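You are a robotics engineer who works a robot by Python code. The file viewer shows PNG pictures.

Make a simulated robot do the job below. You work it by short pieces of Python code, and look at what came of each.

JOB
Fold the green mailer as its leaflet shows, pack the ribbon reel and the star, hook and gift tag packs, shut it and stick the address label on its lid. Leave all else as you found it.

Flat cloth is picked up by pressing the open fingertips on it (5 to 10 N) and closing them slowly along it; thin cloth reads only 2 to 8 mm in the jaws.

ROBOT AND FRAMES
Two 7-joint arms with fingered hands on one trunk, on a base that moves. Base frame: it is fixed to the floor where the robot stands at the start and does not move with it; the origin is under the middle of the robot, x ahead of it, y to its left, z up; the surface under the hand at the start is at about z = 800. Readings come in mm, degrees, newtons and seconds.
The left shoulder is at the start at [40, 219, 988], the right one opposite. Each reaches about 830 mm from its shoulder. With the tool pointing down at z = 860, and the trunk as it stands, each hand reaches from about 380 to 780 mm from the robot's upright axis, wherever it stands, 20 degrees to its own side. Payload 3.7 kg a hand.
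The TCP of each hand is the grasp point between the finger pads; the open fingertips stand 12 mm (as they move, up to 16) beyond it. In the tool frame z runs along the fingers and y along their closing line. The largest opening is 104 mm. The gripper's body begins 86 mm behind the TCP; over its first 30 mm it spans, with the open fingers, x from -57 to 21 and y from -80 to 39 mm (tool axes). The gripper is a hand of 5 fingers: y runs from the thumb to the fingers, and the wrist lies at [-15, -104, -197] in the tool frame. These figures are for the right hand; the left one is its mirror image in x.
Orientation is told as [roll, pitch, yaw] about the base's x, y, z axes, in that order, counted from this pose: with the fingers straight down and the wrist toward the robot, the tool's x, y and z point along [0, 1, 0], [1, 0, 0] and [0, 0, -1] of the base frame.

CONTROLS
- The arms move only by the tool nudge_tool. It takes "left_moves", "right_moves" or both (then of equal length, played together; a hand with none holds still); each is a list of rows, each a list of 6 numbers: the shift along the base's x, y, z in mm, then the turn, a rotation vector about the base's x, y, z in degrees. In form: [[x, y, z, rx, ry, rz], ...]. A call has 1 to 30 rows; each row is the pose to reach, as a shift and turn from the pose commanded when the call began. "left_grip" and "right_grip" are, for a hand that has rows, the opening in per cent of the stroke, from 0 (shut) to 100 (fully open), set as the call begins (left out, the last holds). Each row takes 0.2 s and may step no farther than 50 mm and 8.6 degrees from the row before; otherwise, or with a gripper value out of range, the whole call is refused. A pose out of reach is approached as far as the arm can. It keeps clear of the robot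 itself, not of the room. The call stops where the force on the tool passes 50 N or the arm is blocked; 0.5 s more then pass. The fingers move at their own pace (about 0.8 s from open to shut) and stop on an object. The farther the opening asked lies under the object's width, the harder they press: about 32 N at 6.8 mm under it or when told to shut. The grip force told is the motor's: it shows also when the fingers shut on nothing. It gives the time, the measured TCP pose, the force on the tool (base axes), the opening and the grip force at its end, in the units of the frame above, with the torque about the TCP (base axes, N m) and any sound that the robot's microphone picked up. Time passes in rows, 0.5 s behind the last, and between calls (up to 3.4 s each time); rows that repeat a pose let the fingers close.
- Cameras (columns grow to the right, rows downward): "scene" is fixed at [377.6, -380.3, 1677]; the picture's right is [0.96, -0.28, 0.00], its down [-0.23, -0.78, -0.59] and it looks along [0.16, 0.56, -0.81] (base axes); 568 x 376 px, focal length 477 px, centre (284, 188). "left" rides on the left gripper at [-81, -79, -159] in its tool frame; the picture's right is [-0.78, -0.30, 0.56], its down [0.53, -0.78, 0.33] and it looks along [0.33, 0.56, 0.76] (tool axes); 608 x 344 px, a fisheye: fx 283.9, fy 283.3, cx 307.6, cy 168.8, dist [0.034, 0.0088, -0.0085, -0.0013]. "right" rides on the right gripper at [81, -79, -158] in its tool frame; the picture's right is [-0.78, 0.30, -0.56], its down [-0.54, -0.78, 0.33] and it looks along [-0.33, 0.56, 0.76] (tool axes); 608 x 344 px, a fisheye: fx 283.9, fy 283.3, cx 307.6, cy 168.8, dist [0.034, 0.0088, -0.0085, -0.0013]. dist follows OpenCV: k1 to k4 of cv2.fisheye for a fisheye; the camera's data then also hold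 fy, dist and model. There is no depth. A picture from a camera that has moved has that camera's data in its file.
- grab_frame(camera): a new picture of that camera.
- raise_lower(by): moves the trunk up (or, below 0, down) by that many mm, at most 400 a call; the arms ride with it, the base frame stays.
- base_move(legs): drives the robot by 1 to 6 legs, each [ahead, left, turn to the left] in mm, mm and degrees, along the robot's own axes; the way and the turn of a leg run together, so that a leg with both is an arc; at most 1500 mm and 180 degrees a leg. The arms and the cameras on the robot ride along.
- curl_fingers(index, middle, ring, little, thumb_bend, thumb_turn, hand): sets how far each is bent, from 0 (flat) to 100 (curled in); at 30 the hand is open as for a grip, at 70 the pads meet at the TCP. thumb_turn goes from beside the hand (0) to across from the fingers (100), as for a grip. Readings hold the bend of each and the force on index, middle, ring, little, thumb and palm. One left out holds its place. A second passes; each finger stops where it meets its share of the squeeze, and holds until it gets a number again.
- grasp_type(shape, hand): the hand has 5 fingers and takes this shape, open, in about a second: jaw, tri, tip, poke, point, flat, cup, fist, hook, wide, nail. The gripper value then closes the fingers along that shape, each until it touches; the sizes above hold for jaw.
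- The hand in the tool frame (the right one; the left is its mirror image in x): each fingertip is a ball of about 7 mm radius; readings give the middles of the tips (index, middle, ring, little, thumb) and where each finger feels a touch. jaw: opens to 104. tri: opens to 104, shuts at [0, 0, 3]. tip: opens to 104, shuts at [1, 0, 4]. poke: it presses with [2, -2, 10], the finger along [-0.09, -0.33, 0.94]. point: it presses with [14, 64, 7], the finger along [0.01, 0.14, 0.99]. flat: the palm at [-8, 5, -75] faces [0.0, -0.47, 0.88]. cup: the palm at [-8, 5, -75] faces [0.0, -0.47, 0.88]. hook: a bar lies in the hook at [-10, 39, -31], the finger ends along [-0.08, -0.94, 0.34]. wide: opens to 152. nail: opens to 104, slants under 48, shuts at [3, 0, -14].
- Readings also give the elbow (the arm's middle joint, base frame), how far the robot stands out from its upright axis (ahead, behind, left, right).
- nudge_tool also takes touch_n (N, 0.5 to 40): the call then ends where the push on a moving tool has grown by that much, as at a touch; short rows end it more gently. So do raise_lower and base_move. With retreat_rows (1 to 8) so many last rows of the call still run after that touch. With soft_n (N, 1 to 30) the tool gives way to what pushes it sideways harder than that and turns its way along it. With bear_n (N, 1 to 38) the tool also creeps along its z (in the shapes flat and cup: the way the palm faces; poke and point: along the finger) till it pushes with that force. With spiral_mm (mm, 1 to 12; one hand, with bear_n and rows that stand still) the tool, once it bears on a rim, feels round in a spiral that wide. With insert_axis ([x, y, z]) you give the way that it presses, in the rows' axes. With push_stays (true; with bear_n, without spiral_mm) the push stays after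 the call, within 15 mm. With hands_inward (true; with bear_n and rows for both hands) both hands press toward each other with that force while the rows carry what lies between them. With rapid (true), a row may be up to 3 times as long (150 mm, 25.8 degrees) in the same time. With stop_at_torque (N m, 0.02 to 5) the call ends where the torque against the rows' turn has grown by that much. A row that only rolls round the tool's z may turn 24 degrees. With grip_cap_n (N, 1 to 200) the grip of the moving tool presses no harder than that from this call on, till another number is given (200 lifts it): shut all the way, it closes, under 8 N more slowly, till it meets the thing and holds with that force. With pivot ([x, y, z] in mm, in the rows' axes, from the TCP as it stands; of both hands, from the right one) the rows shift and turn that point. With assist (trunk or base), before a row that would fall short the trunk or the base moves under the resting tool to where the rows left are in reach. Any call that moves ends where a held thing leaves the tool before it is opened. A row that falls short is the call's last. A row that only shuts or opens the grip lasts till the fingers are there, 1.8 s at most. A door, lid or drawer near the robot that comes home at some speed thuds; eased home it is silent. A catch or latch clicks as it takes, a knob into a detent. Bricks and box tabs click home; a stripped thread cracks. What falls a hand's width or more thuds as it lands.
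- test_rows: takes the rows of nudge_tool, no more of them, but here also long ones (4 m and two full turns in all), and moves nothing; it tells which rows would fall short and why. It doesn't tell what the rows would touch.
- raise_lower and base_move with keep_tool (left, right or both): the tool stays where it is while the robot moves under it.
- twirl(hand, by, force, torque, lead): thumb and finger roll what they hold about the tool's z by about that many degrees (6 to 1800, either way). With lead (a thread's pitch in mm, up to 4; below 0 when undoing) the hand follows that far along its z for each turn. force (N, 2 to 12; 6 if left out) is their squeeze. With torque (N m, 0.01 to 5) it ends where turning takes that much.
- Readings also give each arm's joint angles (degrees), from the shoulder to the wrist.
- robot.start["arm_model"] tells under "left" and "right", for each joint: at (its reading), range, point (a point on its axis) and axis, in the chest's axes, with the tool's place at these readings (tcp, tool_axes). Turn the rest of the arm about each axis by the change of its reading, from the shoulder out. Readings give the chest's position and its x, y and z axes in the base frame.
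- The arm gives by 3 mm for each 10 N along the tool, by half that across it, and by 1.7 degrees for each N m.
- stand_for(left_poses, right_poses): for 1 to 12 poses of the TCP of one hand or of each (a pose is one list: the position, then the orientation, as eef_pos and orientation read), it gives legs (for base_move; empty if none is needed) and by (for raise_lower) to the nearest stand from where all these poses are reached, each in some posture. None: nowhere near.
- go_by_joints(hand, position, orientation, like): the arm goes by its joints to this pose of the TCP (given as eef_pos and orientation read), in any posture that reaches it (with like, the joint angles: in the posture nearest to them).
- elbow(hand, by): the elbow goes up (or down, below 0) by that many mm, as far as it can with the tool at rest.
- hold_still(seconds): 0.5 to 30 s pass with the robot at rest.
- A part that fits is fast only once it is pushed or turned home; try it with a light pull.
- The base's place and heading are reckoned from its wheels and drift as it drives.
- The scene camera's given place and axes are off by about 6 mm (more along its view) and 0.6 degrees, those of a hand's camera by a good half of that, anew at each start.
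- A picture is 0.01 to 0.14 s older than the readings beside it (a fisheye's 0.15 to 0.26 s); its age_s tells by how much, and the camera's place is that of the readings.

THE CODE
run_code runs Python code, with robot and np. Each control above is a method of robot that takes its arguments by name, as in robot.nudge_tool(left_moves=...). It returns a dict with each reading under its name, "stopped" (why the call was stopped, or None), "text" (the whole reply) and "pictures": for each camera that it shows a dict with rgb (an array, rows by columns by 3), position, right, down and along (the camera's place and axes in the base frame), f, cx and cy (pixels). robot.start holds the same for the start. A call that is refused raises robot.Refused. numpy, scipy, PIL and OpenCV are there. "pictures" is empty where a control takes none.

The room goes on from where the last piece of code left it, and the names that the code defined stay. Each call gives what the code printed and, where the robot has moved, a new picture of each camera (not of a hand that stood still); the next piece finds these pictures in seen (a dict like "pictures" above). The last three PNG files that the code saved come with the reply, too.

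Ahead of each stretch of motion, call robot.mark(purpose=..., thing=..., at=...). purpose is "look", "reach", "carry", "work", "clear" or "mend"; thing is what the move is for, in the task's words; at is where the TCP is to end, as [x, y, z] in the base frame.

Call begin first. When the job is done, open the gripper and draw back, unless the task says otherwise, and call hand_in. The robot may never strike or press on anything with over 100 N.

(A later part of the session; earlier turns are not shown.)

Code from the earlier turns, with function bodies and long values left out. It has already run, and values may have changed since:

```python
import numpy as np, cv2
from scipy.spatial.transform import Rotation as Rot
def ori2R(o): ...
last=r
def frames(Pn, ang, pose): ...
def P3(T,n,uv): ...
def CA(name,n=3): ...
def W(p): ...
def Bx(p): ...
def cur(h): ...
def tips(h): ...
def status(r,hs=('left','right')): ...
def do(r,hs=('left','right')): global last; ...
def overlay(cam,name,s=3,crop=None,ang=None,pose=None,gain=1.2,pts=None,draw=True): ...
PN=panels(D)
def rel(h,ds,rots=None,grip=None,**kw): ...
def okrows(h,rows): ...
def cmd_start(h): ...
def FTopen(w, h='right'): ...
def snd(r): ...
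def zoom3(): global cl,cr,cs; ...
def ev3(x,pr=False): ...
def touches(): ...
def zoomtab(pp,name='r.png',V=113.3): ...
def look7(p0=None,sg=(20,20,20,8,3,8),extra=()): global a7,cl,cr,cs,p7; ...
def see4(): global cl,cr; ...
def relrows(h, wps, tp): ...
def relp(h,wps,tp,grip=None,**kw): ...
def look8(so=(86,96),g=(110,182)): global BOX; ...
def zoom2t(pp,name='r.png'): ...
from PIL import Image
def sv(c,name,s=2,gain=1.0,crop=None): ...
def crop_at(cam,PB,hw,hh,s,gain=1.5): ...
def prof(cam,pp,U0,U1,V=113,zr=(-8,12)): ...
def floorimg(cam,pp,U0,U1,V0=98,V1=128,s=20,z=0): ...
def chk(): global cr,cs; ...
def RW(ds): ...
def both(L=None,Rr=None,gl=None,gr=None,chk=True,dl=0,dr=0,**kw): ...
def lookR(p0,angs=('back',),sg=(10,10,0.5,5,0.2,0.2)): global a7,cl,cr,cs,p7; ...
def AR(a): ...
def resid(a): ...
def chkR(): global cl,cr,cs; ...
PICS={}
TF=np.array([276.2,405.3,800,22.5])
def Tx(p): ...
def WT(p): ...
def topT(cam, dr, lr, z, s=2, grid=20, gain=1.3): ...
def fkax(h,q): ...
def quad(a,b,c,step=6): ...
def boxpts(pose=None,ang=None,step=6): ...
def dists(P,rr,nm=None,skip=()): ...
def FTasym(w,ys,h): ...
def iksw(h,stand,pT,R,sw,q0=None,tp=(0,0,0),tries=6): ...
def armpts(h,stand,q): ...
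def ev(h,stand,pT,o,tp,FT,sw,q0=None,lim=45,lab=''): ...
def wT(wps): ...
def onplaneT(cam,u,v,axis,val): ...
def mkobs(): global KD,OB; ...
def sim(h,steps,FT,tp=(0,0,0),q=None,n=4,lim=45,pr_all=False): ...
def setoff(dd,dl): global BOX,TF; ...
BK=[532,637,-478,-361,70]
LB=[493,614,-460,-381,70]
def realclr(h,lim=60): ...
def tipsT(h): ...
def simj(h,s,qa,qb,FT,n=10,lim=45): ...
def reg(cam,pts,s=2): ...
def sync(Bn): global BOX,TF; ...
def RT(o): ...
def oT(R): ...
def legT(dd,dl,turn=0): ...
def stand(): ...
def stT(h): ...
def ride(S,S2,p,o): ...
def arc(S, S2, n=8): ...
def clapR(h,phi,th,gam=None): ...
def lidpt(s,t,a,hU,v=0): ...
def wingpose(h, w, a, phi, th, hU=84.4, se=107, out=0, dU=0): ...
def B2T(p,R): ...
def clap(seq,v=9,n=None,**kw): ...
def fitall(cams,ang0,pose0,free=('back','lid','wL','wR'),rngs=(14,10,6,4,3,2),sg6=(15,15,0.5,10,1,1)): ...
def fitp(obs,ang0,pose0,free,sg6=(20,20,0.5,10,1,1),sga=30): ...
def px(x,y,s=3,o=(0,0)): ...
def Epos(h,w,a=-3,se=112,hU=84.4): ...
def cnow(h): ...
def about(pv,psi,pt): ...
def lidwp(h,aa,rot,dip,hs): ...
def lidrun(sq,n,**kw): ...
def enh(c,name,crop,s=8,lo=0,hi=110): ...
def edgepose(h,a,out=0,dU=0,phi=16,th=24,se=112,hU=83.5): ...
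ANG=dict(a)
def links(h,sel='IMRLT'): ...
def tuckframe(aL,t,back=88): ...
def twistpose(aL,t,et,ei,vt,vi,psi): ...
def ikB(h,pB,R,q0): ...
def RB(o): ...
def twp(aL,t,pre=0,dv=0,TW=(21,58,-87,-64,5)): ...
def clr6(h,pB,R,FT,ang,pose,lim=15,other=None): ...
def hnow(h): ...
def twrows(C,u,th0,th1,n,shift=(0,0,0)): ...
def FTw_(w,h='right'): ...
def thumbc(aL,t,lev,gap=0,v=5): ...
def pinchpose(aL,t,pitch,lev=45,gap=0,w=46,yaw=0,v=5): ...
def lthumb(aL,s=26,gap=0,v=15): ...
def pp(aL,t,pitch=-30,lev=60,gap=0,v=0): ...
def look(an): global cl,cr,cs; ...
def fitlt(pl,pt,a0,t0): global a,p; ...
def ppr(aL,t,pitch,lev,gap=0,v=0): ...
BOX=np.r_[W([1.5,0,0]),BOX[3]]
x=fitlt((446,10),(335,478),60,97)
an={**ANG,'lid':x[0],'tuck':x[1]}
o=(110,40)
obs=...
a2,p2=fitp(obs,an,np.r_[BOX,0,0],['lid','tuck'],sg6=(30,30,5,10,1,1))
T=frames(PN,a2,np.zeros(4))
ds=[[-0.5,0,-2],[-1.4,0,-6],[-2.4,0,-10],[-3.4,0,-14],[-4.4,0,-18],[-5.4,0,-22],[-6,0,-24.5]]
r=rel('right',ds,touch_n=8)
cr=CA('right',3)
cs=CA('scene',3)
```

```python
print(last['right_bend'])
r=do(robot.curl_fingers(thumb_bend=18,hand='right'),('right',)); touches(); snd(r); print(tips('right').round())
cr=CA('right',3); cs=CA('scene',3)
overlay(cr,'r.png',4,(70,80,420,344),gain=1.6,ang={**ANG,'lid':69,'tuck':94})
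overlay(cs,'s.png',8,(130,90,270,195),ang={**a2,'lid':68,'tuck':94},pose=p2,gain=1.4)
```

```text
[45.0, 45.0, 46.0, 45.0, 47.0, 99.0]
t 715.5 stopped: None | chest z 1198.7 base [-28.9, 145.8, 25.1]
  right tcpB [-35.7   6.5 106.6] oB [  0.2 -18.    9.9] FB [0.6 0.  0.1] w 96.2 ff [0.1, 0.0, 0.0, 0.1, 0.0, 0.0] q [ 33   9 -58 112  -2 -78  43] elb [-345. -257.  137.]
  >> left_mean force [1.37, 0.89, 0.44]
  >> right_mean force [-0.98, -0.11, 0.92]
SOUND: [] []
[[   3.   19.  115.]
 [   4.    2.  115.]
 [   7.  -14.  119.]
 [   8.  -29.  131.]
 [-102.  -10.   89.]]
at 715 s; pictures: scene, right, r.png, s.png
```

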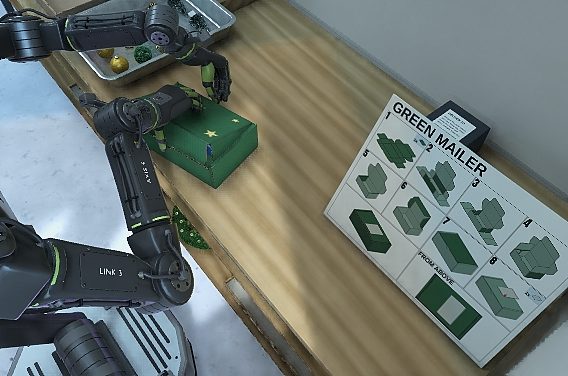

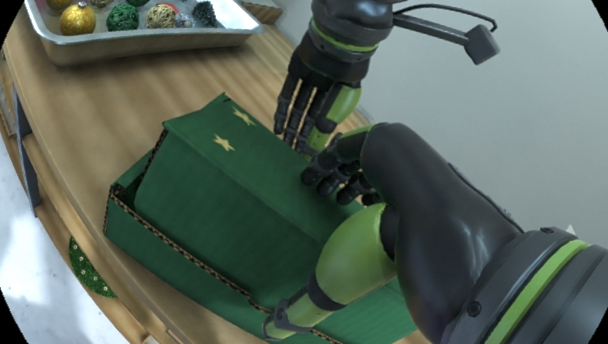

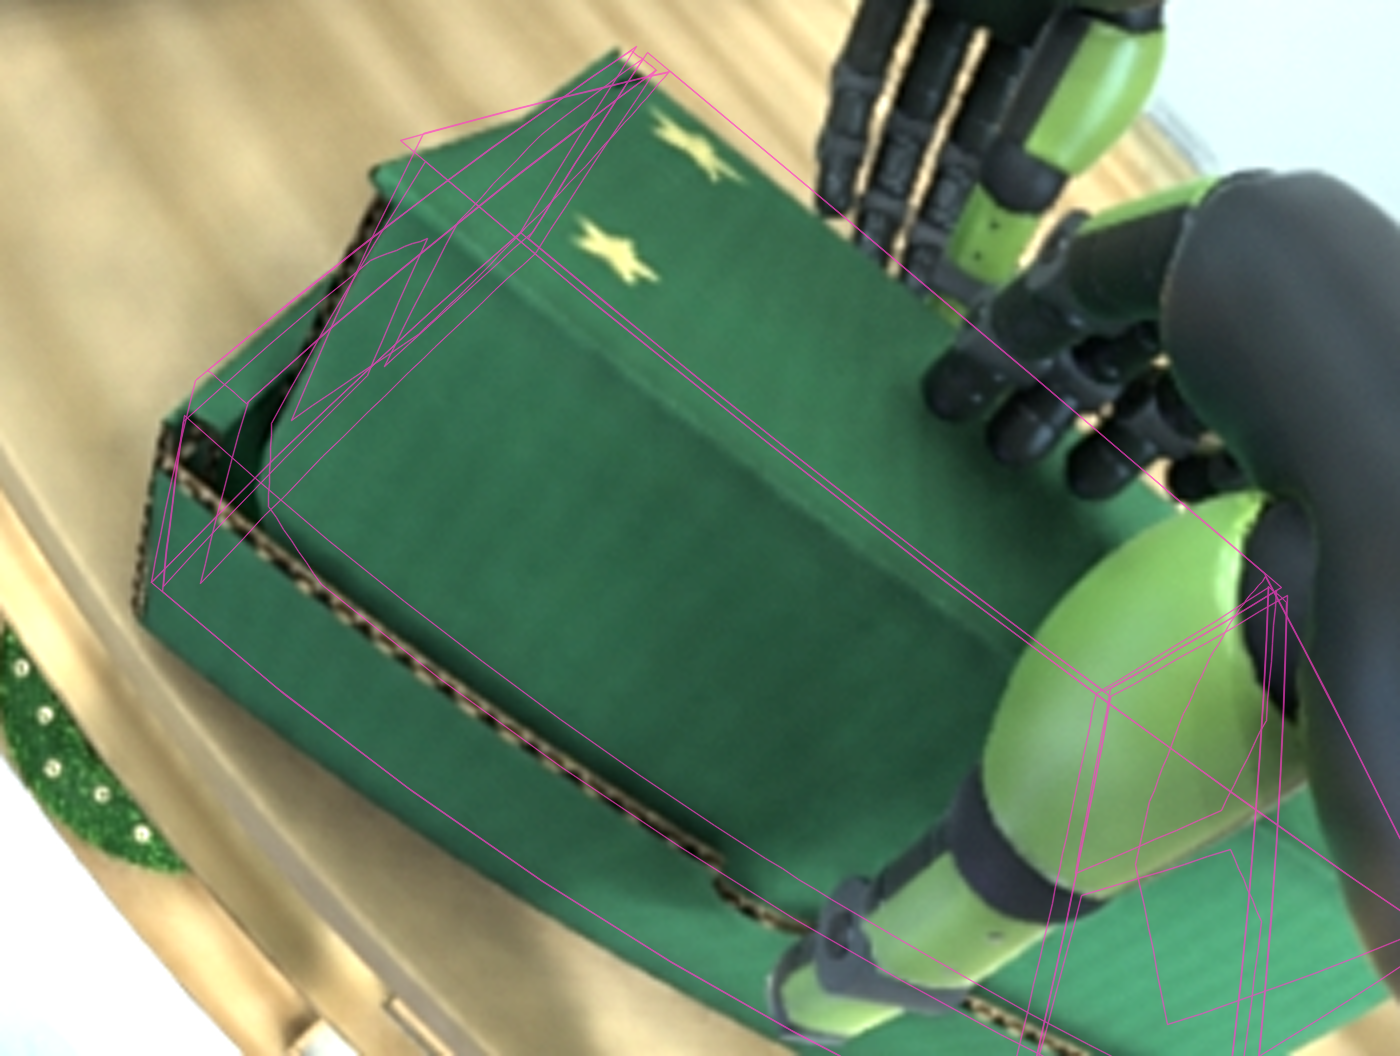

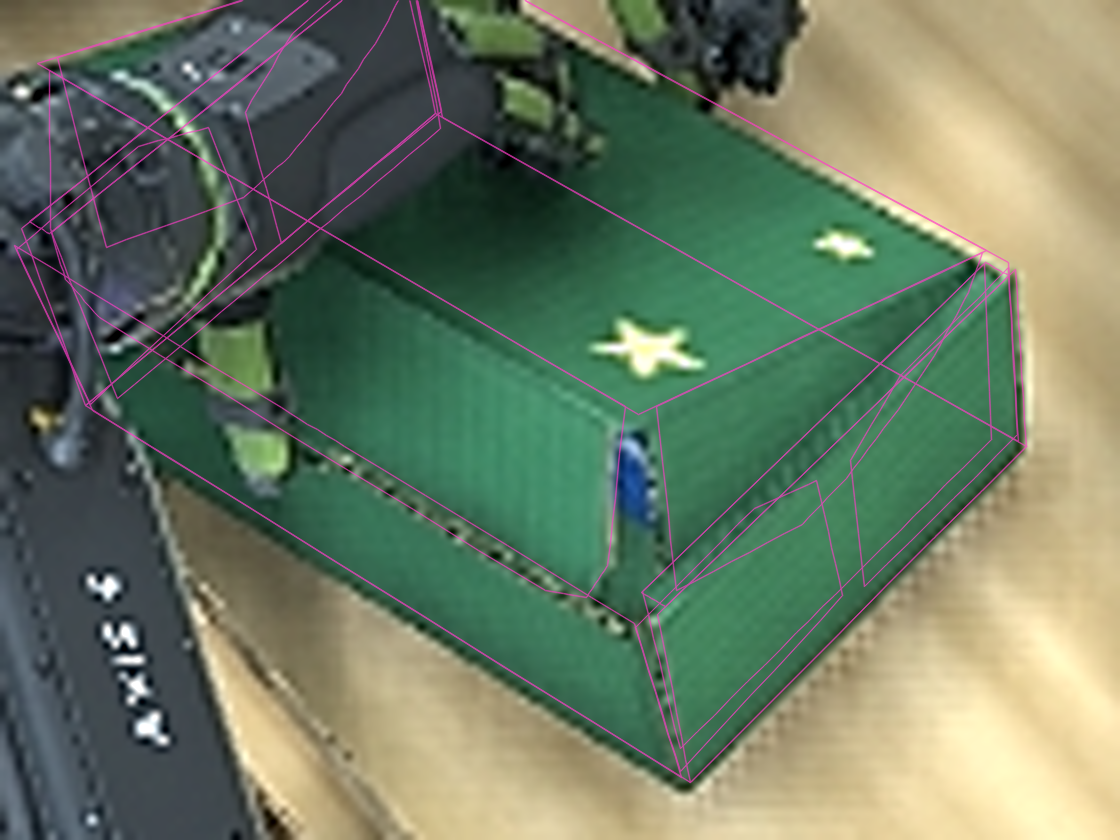

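```python
FTr=np.array(last['right_fingertips']); tpm=(FTr[0]+FTr[1])/2; c=(tips('right')[0]+tips('right')[1])/2; print(c)
zs=[112,108,104,100,96,93,90.5,88.5,87,85.5,84,82.5,81,79.5]
p0,R0_=cur('right'); rows=[]
for z in zs:
    f=min(1,(c[2]-z)/24); R=RB([0,-18+13*f,10]); P=W([c[0]-2*f,c[1],z])-R@tpm
    rows.append(np.r_[P-p0,Rot.from_matrix(R@R0_.T).as_rotvec(degrees=True)])
rows=np.array(rows); okrows('right',rows)
pB=Bx(p0+rows[9,:3]); print(clr6('right',pB,ori2R([0,-5,10]),FTr,{**ANG,'lid':91,'tuck':88},np.r_[W([-5,0,0]),BOX[3],0,0],12,hnow('left')))
robot.mark(purpose='work',thing='mailer lid',at=(p0+rows[8,:3]).round().tolist())
r=do(robot.nudge_tool(right_moves=rows.round(2).tolist(),touch_n=11),('right','left')); touches(); snd(r); print(tips('right').round())
cr=CA('right',3); cs=CA('scene',3); cl=CA('left',3)
sv(cr,'r.png',2,1.4); sv(cl,'l.png',2,1.4); sv(cs,'s.png',6,1.3,(110,60,280,200))
```

```text
[  3.3  10.1 114.9]
{'front': (10, 'T3', [-163, -11]), 'lid': (-1, 'M3', [226, 2])}
t 718.7 stopped: None | chest z 1198.8 base [-28.9, 145.8, 25.1]
  right tcpB [-39.4   7.8  83. ] oB [ 0.1 -5.7 10.2] FB [-0.3  0.2  4.2] w 96.4 ff [0.0, 4.7, 0.0, 0.0, 0.1, 0.1] q [ 36   5 -56 105   8 -85  39] elb [-324. -243.  146.]
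  left tcpB [97.8 10.6 65.8] oB [-19.9  14.1   0.3] FB [-0.5 -0.3 -0.1] w 5.0 ff [0.0, 0.0, 0.0, 0.0, 0.0, 0.0] q [ 55  28 -58  80  47 -70  64] elb [-146.  315.  242.]
  >> right_touch [None, [-10.0, 38.1, 11.4], None, None, None]
  >> right joints allow a turn about the tool's z of [50.0, -160.0]
right touch [None, [0.8, 4.9, 75.4], None, None, None]
SOUND: [] []
[[  -0.   21.   83.]
 [  -1.    3.   84.]
 [   5.  -12.   87.]
 [   9.  -26.   99.]
 [-108.   -9.   80.]]
at 719 s; pictures: scene, right, r.png, l.png, s.png
```

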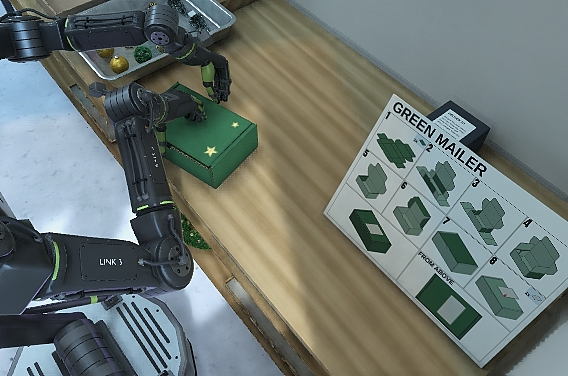

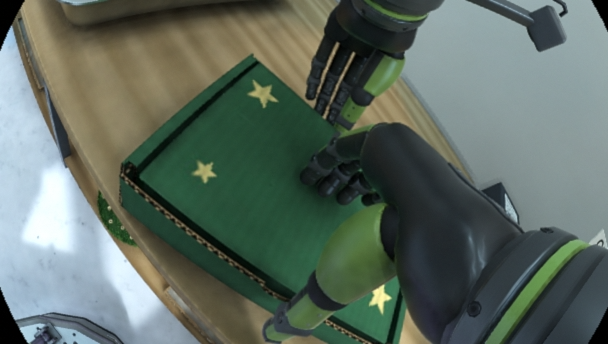

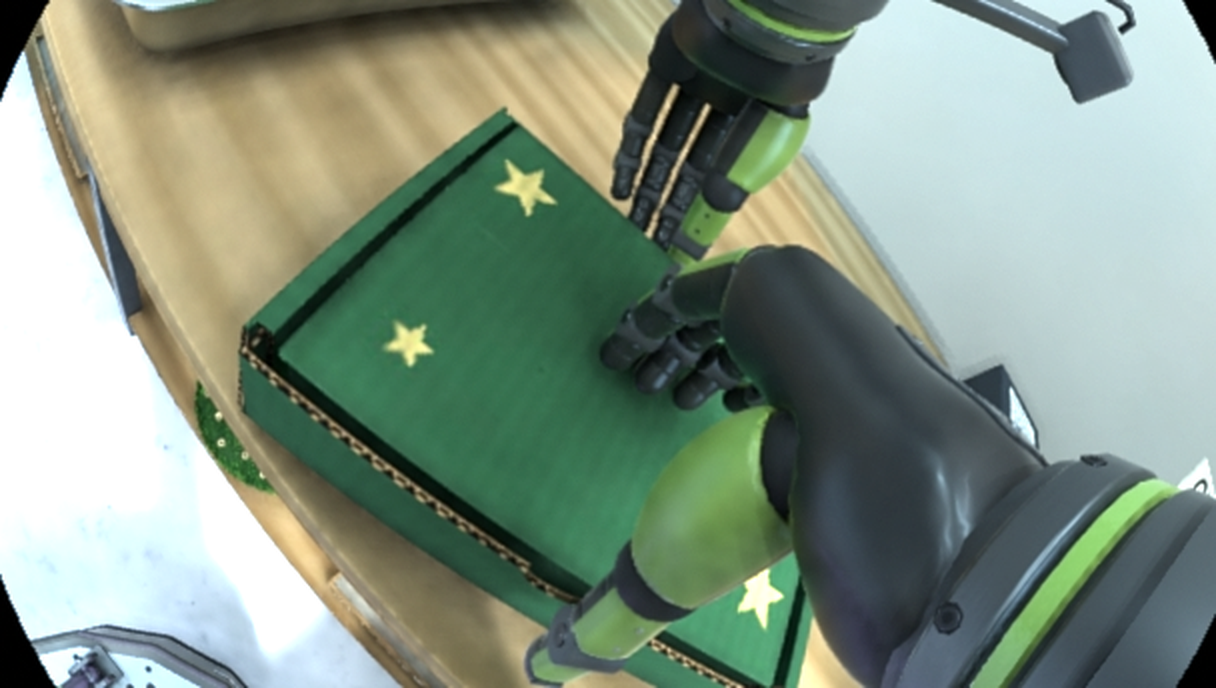

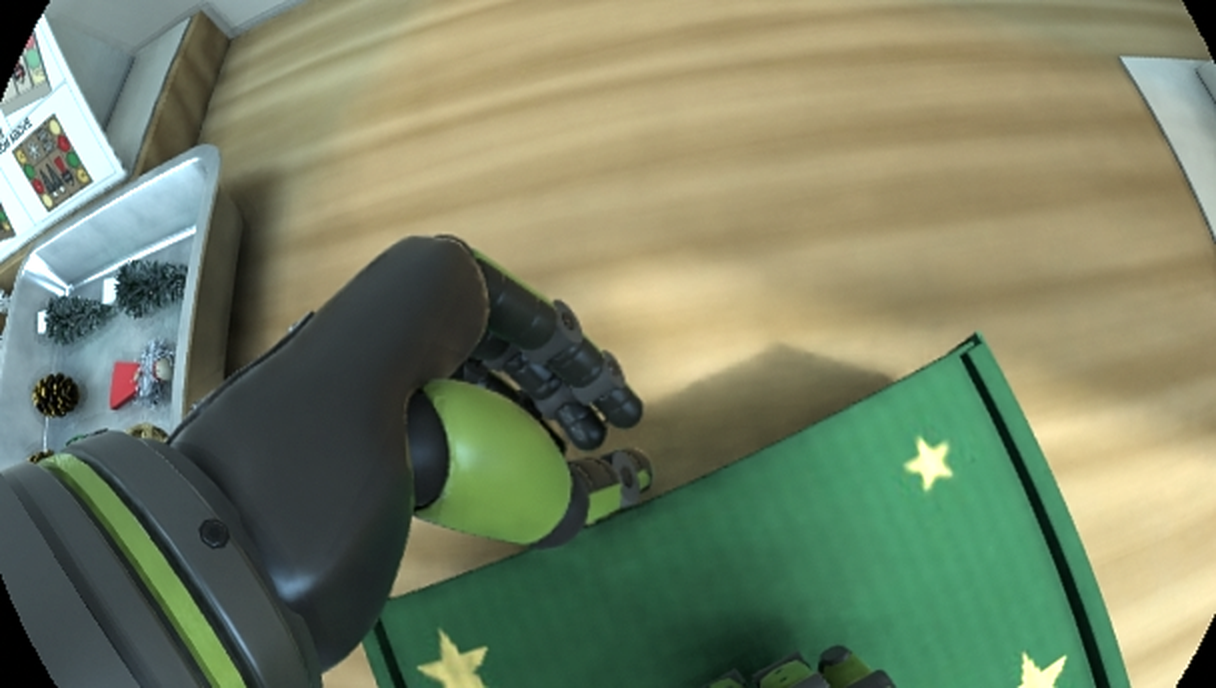

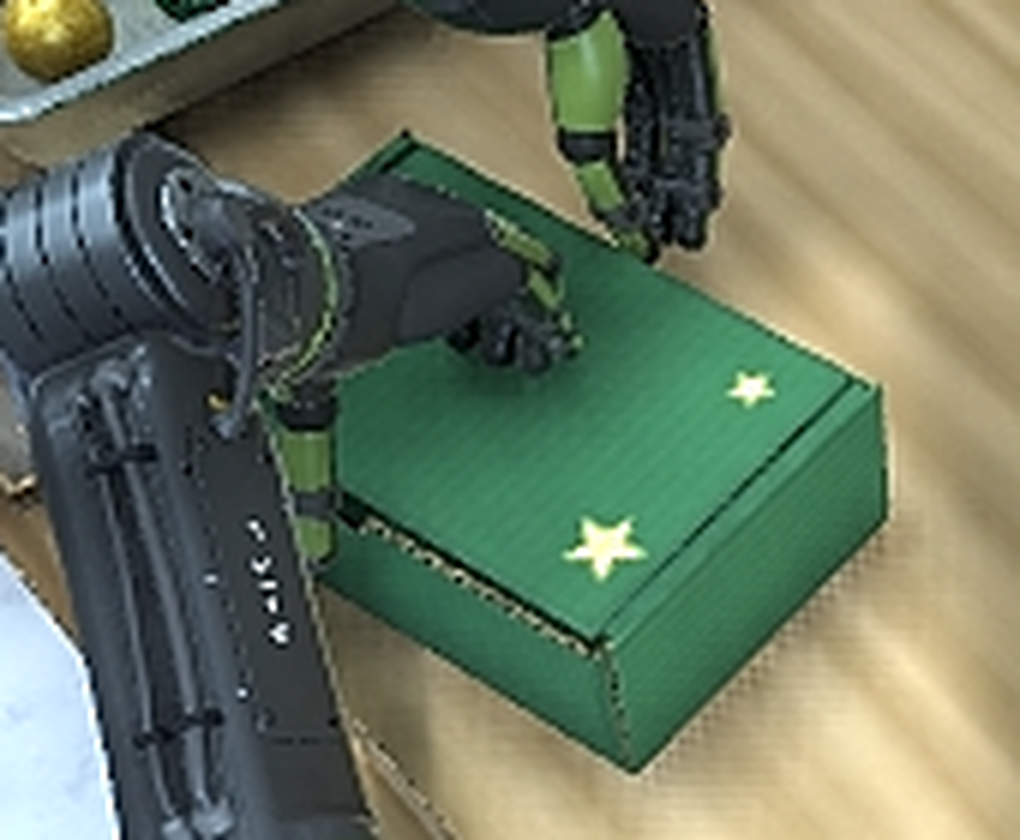

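```python
robot.mark(purpose='clear',thing='mailer lid',at=W(Bx(cur('right')[0])+[-4,0,30]).round().tolist())
r=rel('right',[[0,0,3],[0,0,8],[-1,0,16],[-3,0,25],[-4,0,30]]); snd(r)
cr=CA('right',3); cs=CA('scene',3); cl=CA('left',3)
sv(cr,'r.png',2,1.4); sv(cl,'l.png',2,1.4); sv(cs,'s.png',6,1.3,(110,60,280,200))
print(list(PICS))
```

```text
t 720.2 stopped: None | chest z 1198.7 base [-28.9, 145.9, 25.1]
  right tcpB [-44.3   6.3 110.1] oB [ 0.1 -5.3 10.1] FB [ 0.2 -0.   0.6] w 94.7 ff [0.1, 0.0, 0.0, 0.1, 0.0, 0.0] q [ 38   4 -54 108  10 -90  38] elb [-315. -241.  153.]
  >> right joints allow a turn about the tool's z of [50.0, -170.0]
SOUND: [] []
['l1', 'r1', 's1', 'l2', 's2', 'l3', 'l4', 'l5', 'l6', 'l7', 'l8', 'l9', 'r2', 'r3', 'r4', 'r5', 'r6', 'r7', 'r8', 'r9', 'r10', 'l10']
at 720 s; pictures: scene, right, r.png, l.png, s.png
```

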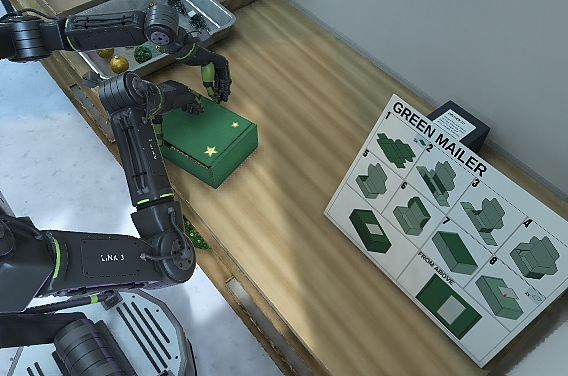

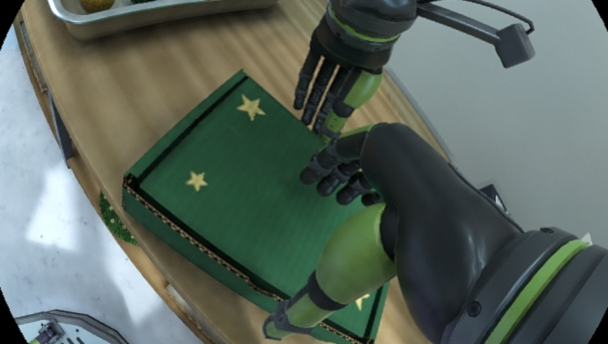

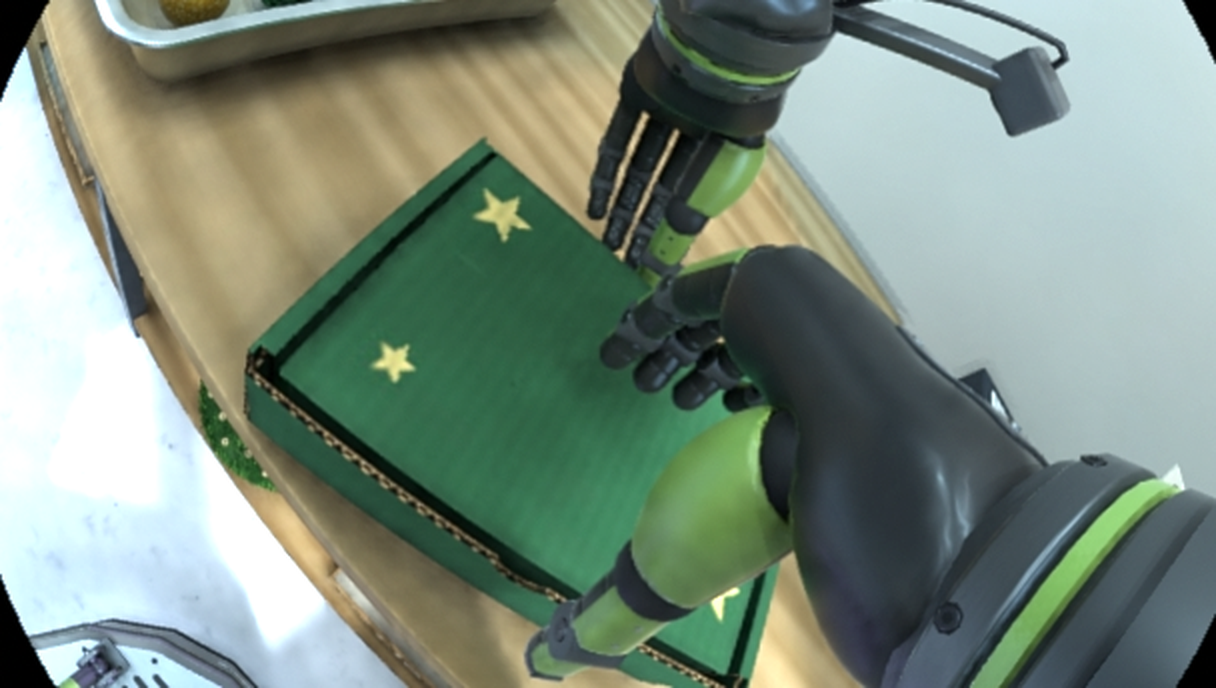

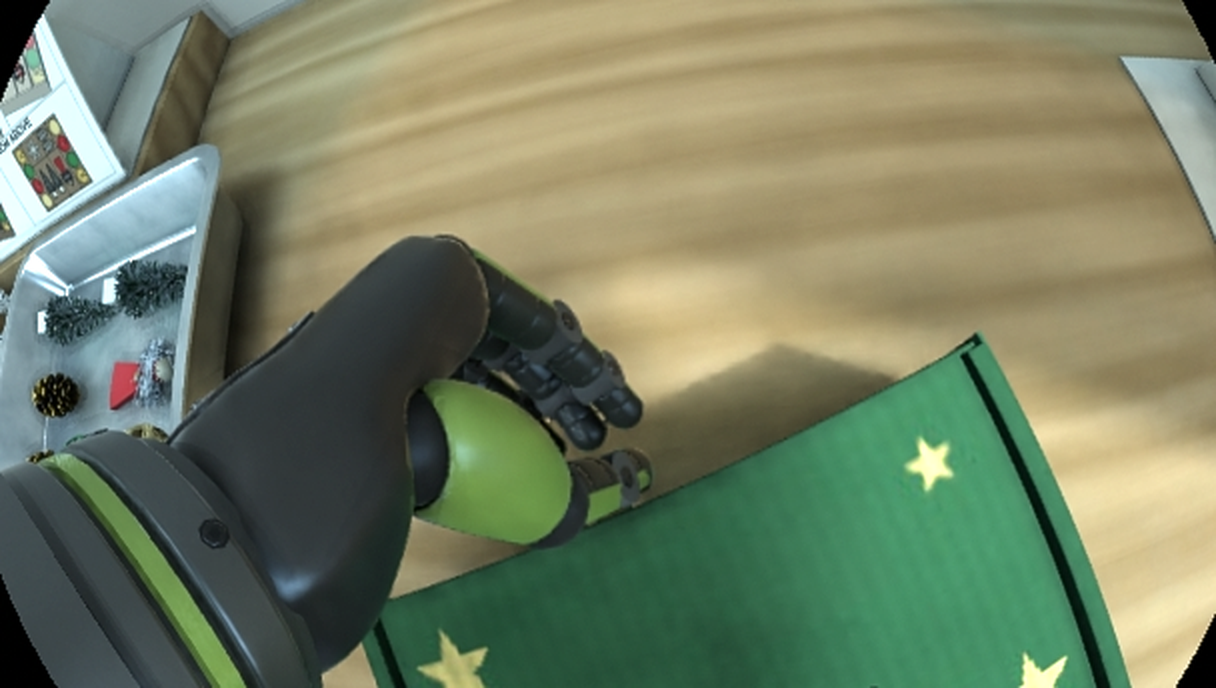

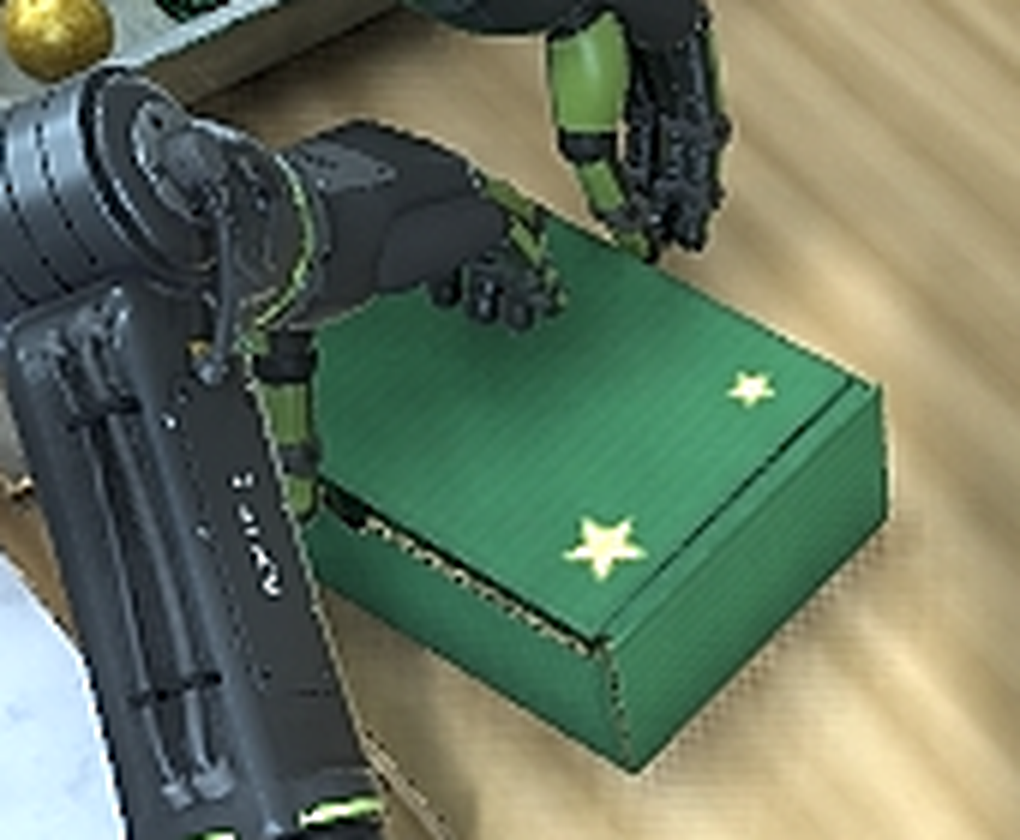

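```python
cs8=CA('scene',12)
sv(cs8,'s.png',5,1.0,(315,80,568,376))
ims=[cv2.resize(np.clip(PICS[k]['rgb']*1.1,0,255).astype(np.uint8),None,fx=1,fy=1) for k in ('r3','r4','r6','r7','l7','l6','l8','l5')]
Image.fromarray(np.vstack([np.hstack(ims[i:i+2]) for i in (0,2,4,6)])).save('p.png')
```

```text
at 720 s; pictures: s.png, p.png
```

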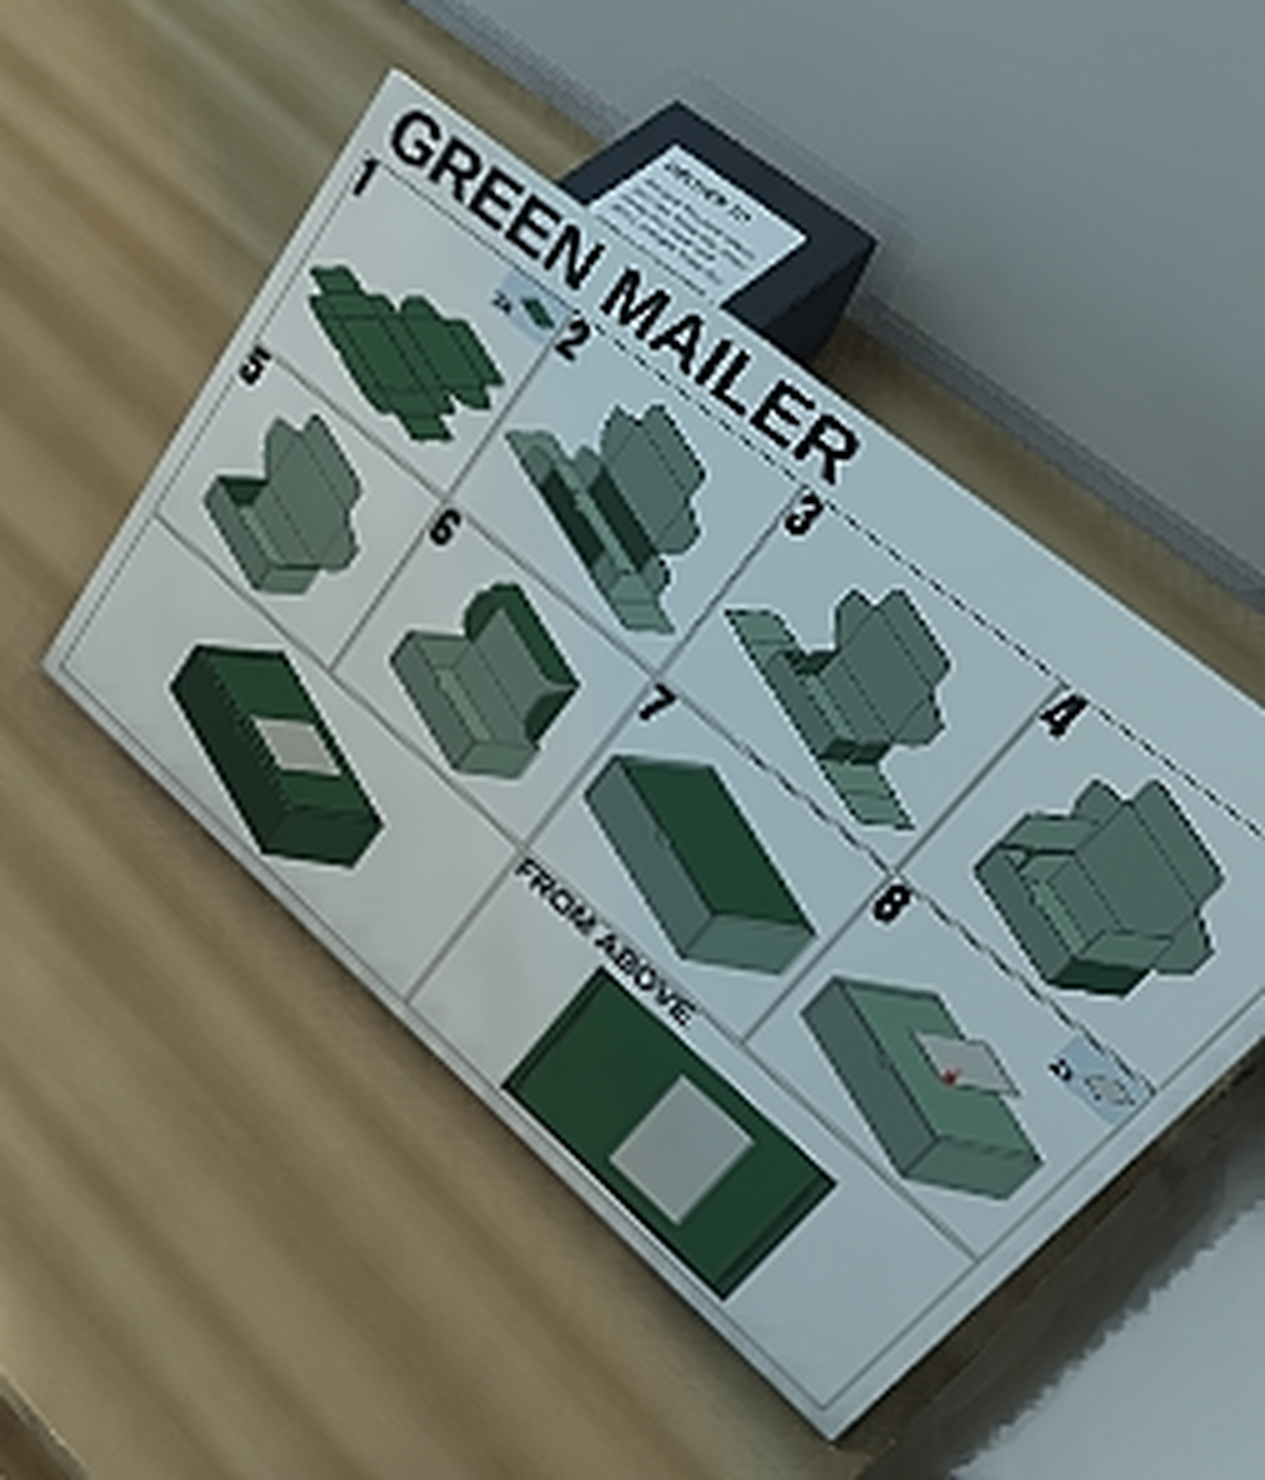

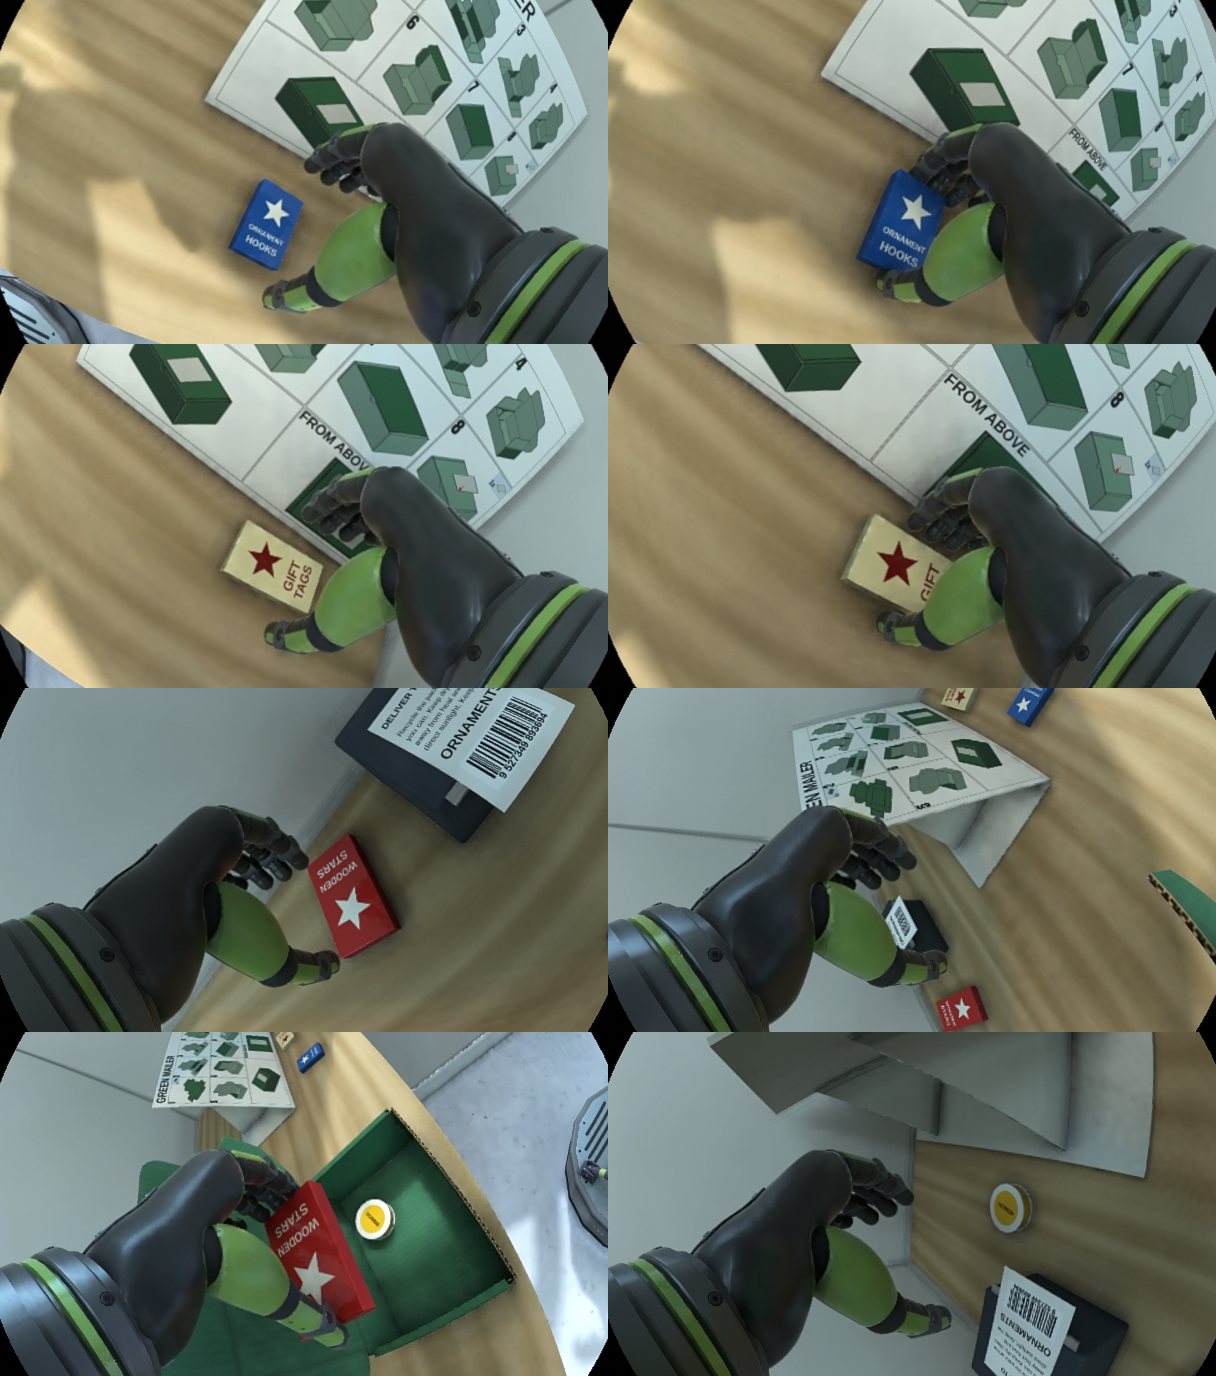

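```python
src=np.float32([px(*q_,5,(315,80)) for q_ in [(602,965),(837,1184),(724,1301),(501,1085)]]); dst=np.float32([[80.8,123.8],[80.8,-123.8],[-80.8,-123.8],[-80.8,123.8]])
Hh=cv2.getPerspectiveTransform(src,dst)
lab=cv2.perspectiveTransform(np.float32([[px(*q_,5,(315,80)) for q_ in [(683,1074),(755,1142),(680,1227),(609,1158)]]]),Hh)[0]; print(lab.round(1),lab.mean(0))
S=np.array([[0,-3,450],[-3,0,330],[0,0,1.]]); im=cv2.warpPerspective(np.clip(cs8['rgb']*1.3,0,255).astype(np.uint8),S@Hh,(900,660),flags=cv2.INTER_CUBIC); Image.fromarray(im).save('p.png')
sv(PICS['l7'],'l.png',4,1.5,(320,0,608,170)); sv(PICS['l5'],'r.png',5,1.8,(350,210,550,344))
```

```text
[[ 56.6  18.9]
 [ 56.3 -57.4]
 [-57.5 -59.7]
 [-57.   18.4]] [ -0.4 -19.9]
at 720 s; pictures: p.png, l.png, r.png
```

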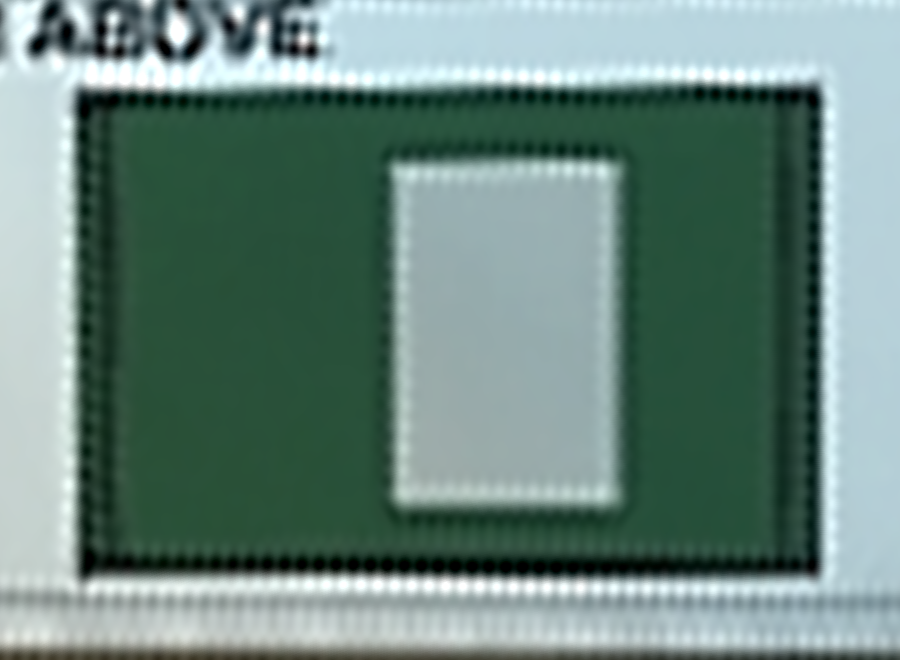

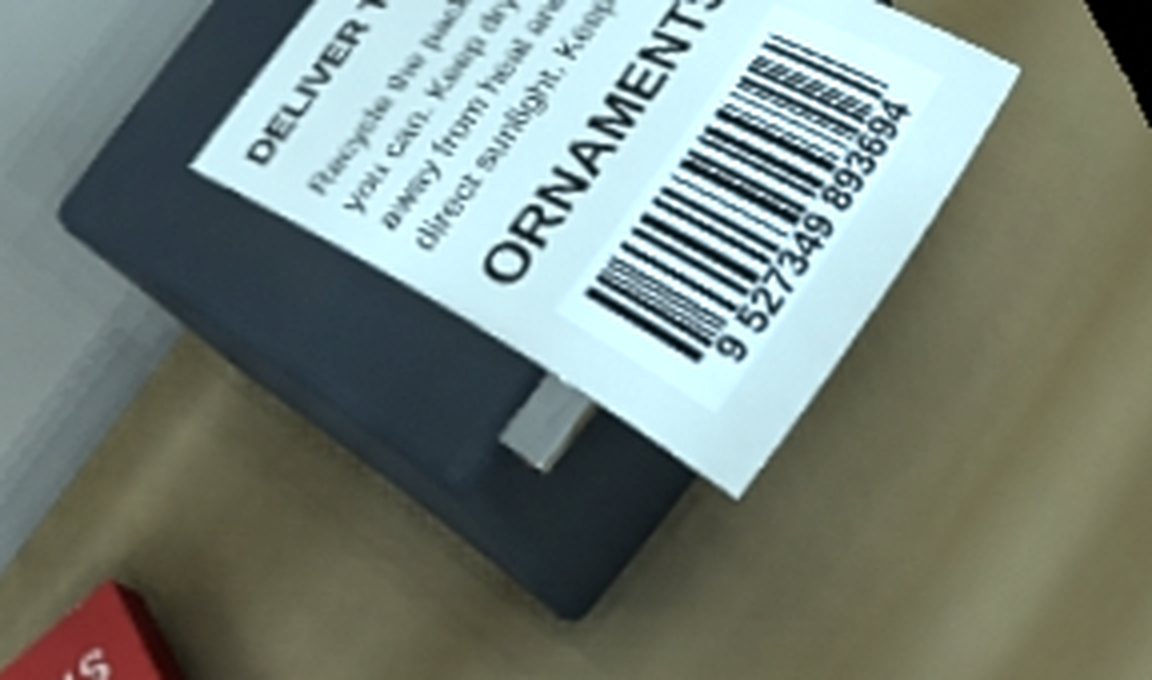

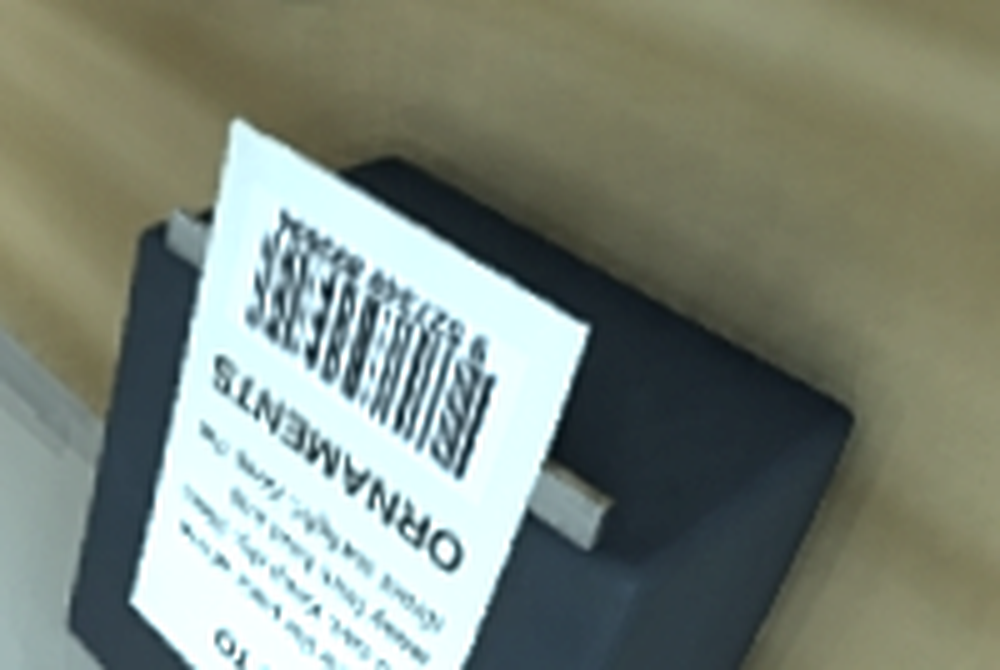

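```python
obs=[(cr,'soL',(81,199),px(485,139,2)),(cr,'soL',(-80,199),px(252,346,2)),(cr,'base',(-81,123),px(247,420,2)),(cr,'lid',(307.5,110),px(279,372,2)),(cl,'soR',(81,-199),px(980,333,2))]
a,p=fitp(obs,{**ANG,'lid':92,'tuck':85},np.r_[BOX,0,0],['lid'],sg6=(10,10,0.5,4,0.3,0.3))
BOX=np.array(p[:4]); ANG.update(lid=float(a['lid']),tuck=85); B0=np.r_[BOX,0,0]; mkobs()
print('box T',Tx(BOX[:3]).round(1),BOX[3]-TF[3],KD['box'].data.min(0).round(),KD['box'].data.max(0).round(),'LB',LB,'BK',BK,'stands out',last['stands out'],last['trunk travel left (down, up)'])
def pickR(psi,pit): return ori2R([0,-(90-pit),-psi])
Pp=np.array([506,-394,70.])
FTp=FTopen(34,'left')
for S2 in [(-285,-300,-62,398),(-285,-300,-50,398),(-285,-250,-50,350),(-285,-330,-70,398)]:
    print(S2)
    for psi,pit in((52,30),(40,30)):
        for sw in (-60,-100):
            ev('left',S2,Pp,pickR(psi,pit),(0,0,3),FTp,sw,lab='%d %d sw%d'%(psi,pit,sw))
```

```text
dpose [-5.1 -1.  -0.3] 1.01 tilt [ 0.2 -0.1] {'lid': 95.0} res [ 2.2 -0.9 -2.1  1.6 -4.7 -1.8  0.4  0.   0.5 -1.8]
box T [104.9 -44.1   2.5] 14.377414071191964 [  -5. -180.   -4.] [210.  92.  80.] LB [493, 614, -460, -381, 70] BK [532, 637, -478, -361, 70] stands out [645.0, 317.0, 434.0, 297.0] [-436.0, 35.0]
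(-285, -300, -62, 398)
52 30 sw-60 q [  0  71 -42  57  73  54  16] e 0 D 555 dsw 0 elb [ 194 -107  284] {} {'block': (13, 'M3'), 'label': (12, 'I3')}
52 30 sw-100 q [-12  54   5  57  26  39  33] e 0 D 555 dsw 0 elb [144 -94 214] {'box': (41, 'elb')} {'block': (13, 'M3'), 'label': (12, 'I3')}
40 30 sw-60 q [ -2  73 -42  69  97  54  -7] e 0 D 526 dsw -0 elb [ 195 -101  293] {} {'block': (13, 'M3'), 'label': (12, 'M3')}
40 30 sw-100 q [-17  52   5  69  60  31   0] e 0 D 526 dsw 0 elb [131 -81 209] {'box': (30, 'fore')} {'block': (13, 'M3'), 'label': (12, 'M3')}
(-285, -300, -50, 398)
52 30 sw-60 q [ 43  62 -87  50  77  53  17] e 0 D 571 dsw -0 elb [ 188 -105  278] {} {'block': (13, 'M3'), 'label': (12, 'I3')}
52 30 sw-100 q [ 18  53 -29  50  31  39  31] e 0 D 571 dsw -0 elb [147 -90 216] {'box': (44, 'elb')} {'block': (13, 'M3'), 'label': (12, 'I3')}
40 30 sw-60 q [ 45  64 -91  62 102  53  -7] e 0 D 543 dsw -0 elb [190 -99 288] {} {'block': (13, 'M3'), 'label': (12, 'M3')}
40 30 sw-100 q [ 13  53 -28  62  65  32  -3] e 0 D 543 dsw -0 elb [137 -76 212] {'box': (33, 'fore')} {'block': (13, 'M3'), 'label': (12, 'M3')}
(-285, -250, -50, 350)
52 30 sw-60 q [  59   64 -101   60   88   48    8] e 0 D 549 dsw -0 elb [204 -65 267] {} {'block': (13, 'M3'), 'label': (12, 'I3')}
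52 30 sw-100 q [ 24  56 -35  60  43  29  21] e 0 D 549 dsw 0 elb [162 -42 189] {'box': (34, 'elb')} {'block': (13, 'M3'), 'label': (12, 'I3')}
40 30 sw-60 q [  63   64 -107   70  114   51  -16] e 0 D 523 dsw -0 elb [206 -67 276] {} {'block': (13, 'M3'), 'label': (12, 'M3')}
40 30 sw-100 q [ 21  56 -36  70  87  28 -22] e 0 D 523 dsw -0 elb [157 -36 185] {'box': (25, 'elb')} {'block': (13, 'M3'), 'label': (12, 'M3')}
(-285, -330, -70, 398)
52 30 sw-60 q [-38  66  -1  57  65  57  22] e 0 D 555 dsw -0 elb [ 182 -132  284] {} {'block': (13, 'M3'), 'label': (12, 'I3')}
52 30 sw-100 q [-30  48  28  57  17  44  41] e 0 D 555 dsw -0 elb [ 131 -126  214] {'box': (40, 'elb')} {'block': (13, 'M3'), 'label': (12, 'I3')}
40 30 sw-60 q [-45  66   3  70  88  54  -1] e 0 D 523 dsw 0 elb [ 179 -121  293] {} {'block': (13, 'M3'), 'label': (12, 'M3')}
40 30 sw-100 q [-34  45  28  70  45  32  13] e 0 D 523 dsw -0 elb [ 112 -111  209] {'box': (29, 'fore')} {'block': (13, 'M3'), 'label': (12, 'M3')}
at 720 s; pictures: none, as the robot has not moved
```

```python
ims=[topT(cs8,(-480,160),(-420,260),z,s=0.9,grid=50,gain=1.2) for z in (-500,-620)]
Image.fromarray(np.hstack(ims)).save('p.png')
print(robot.start['stands out'], stand())
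for k in ('r1','r2','r3','l8','l9','l10','s1','s2'): print(k,Tx(PICS[k]['position']).round())
sv(PICS['s2'],'s.png',2,1.2)
```

```text
[665.0, 427.0, 555.0, 327.0] (-384.9, -121.4, 0.5, 398.7)
r1 [  -1. -290.  378.]
r2 [-163. -323.  281.]
r3 [  39. -394.  235.]
l8 [ -6.  99. 350.]
l9 [-59.  86. 330.]
l10 [-19. 184. 360.]
s1 [-238. -773.  878.]
s2 [-238. -773.  878.]
at 720 s; pictures: p.png, s.png
```

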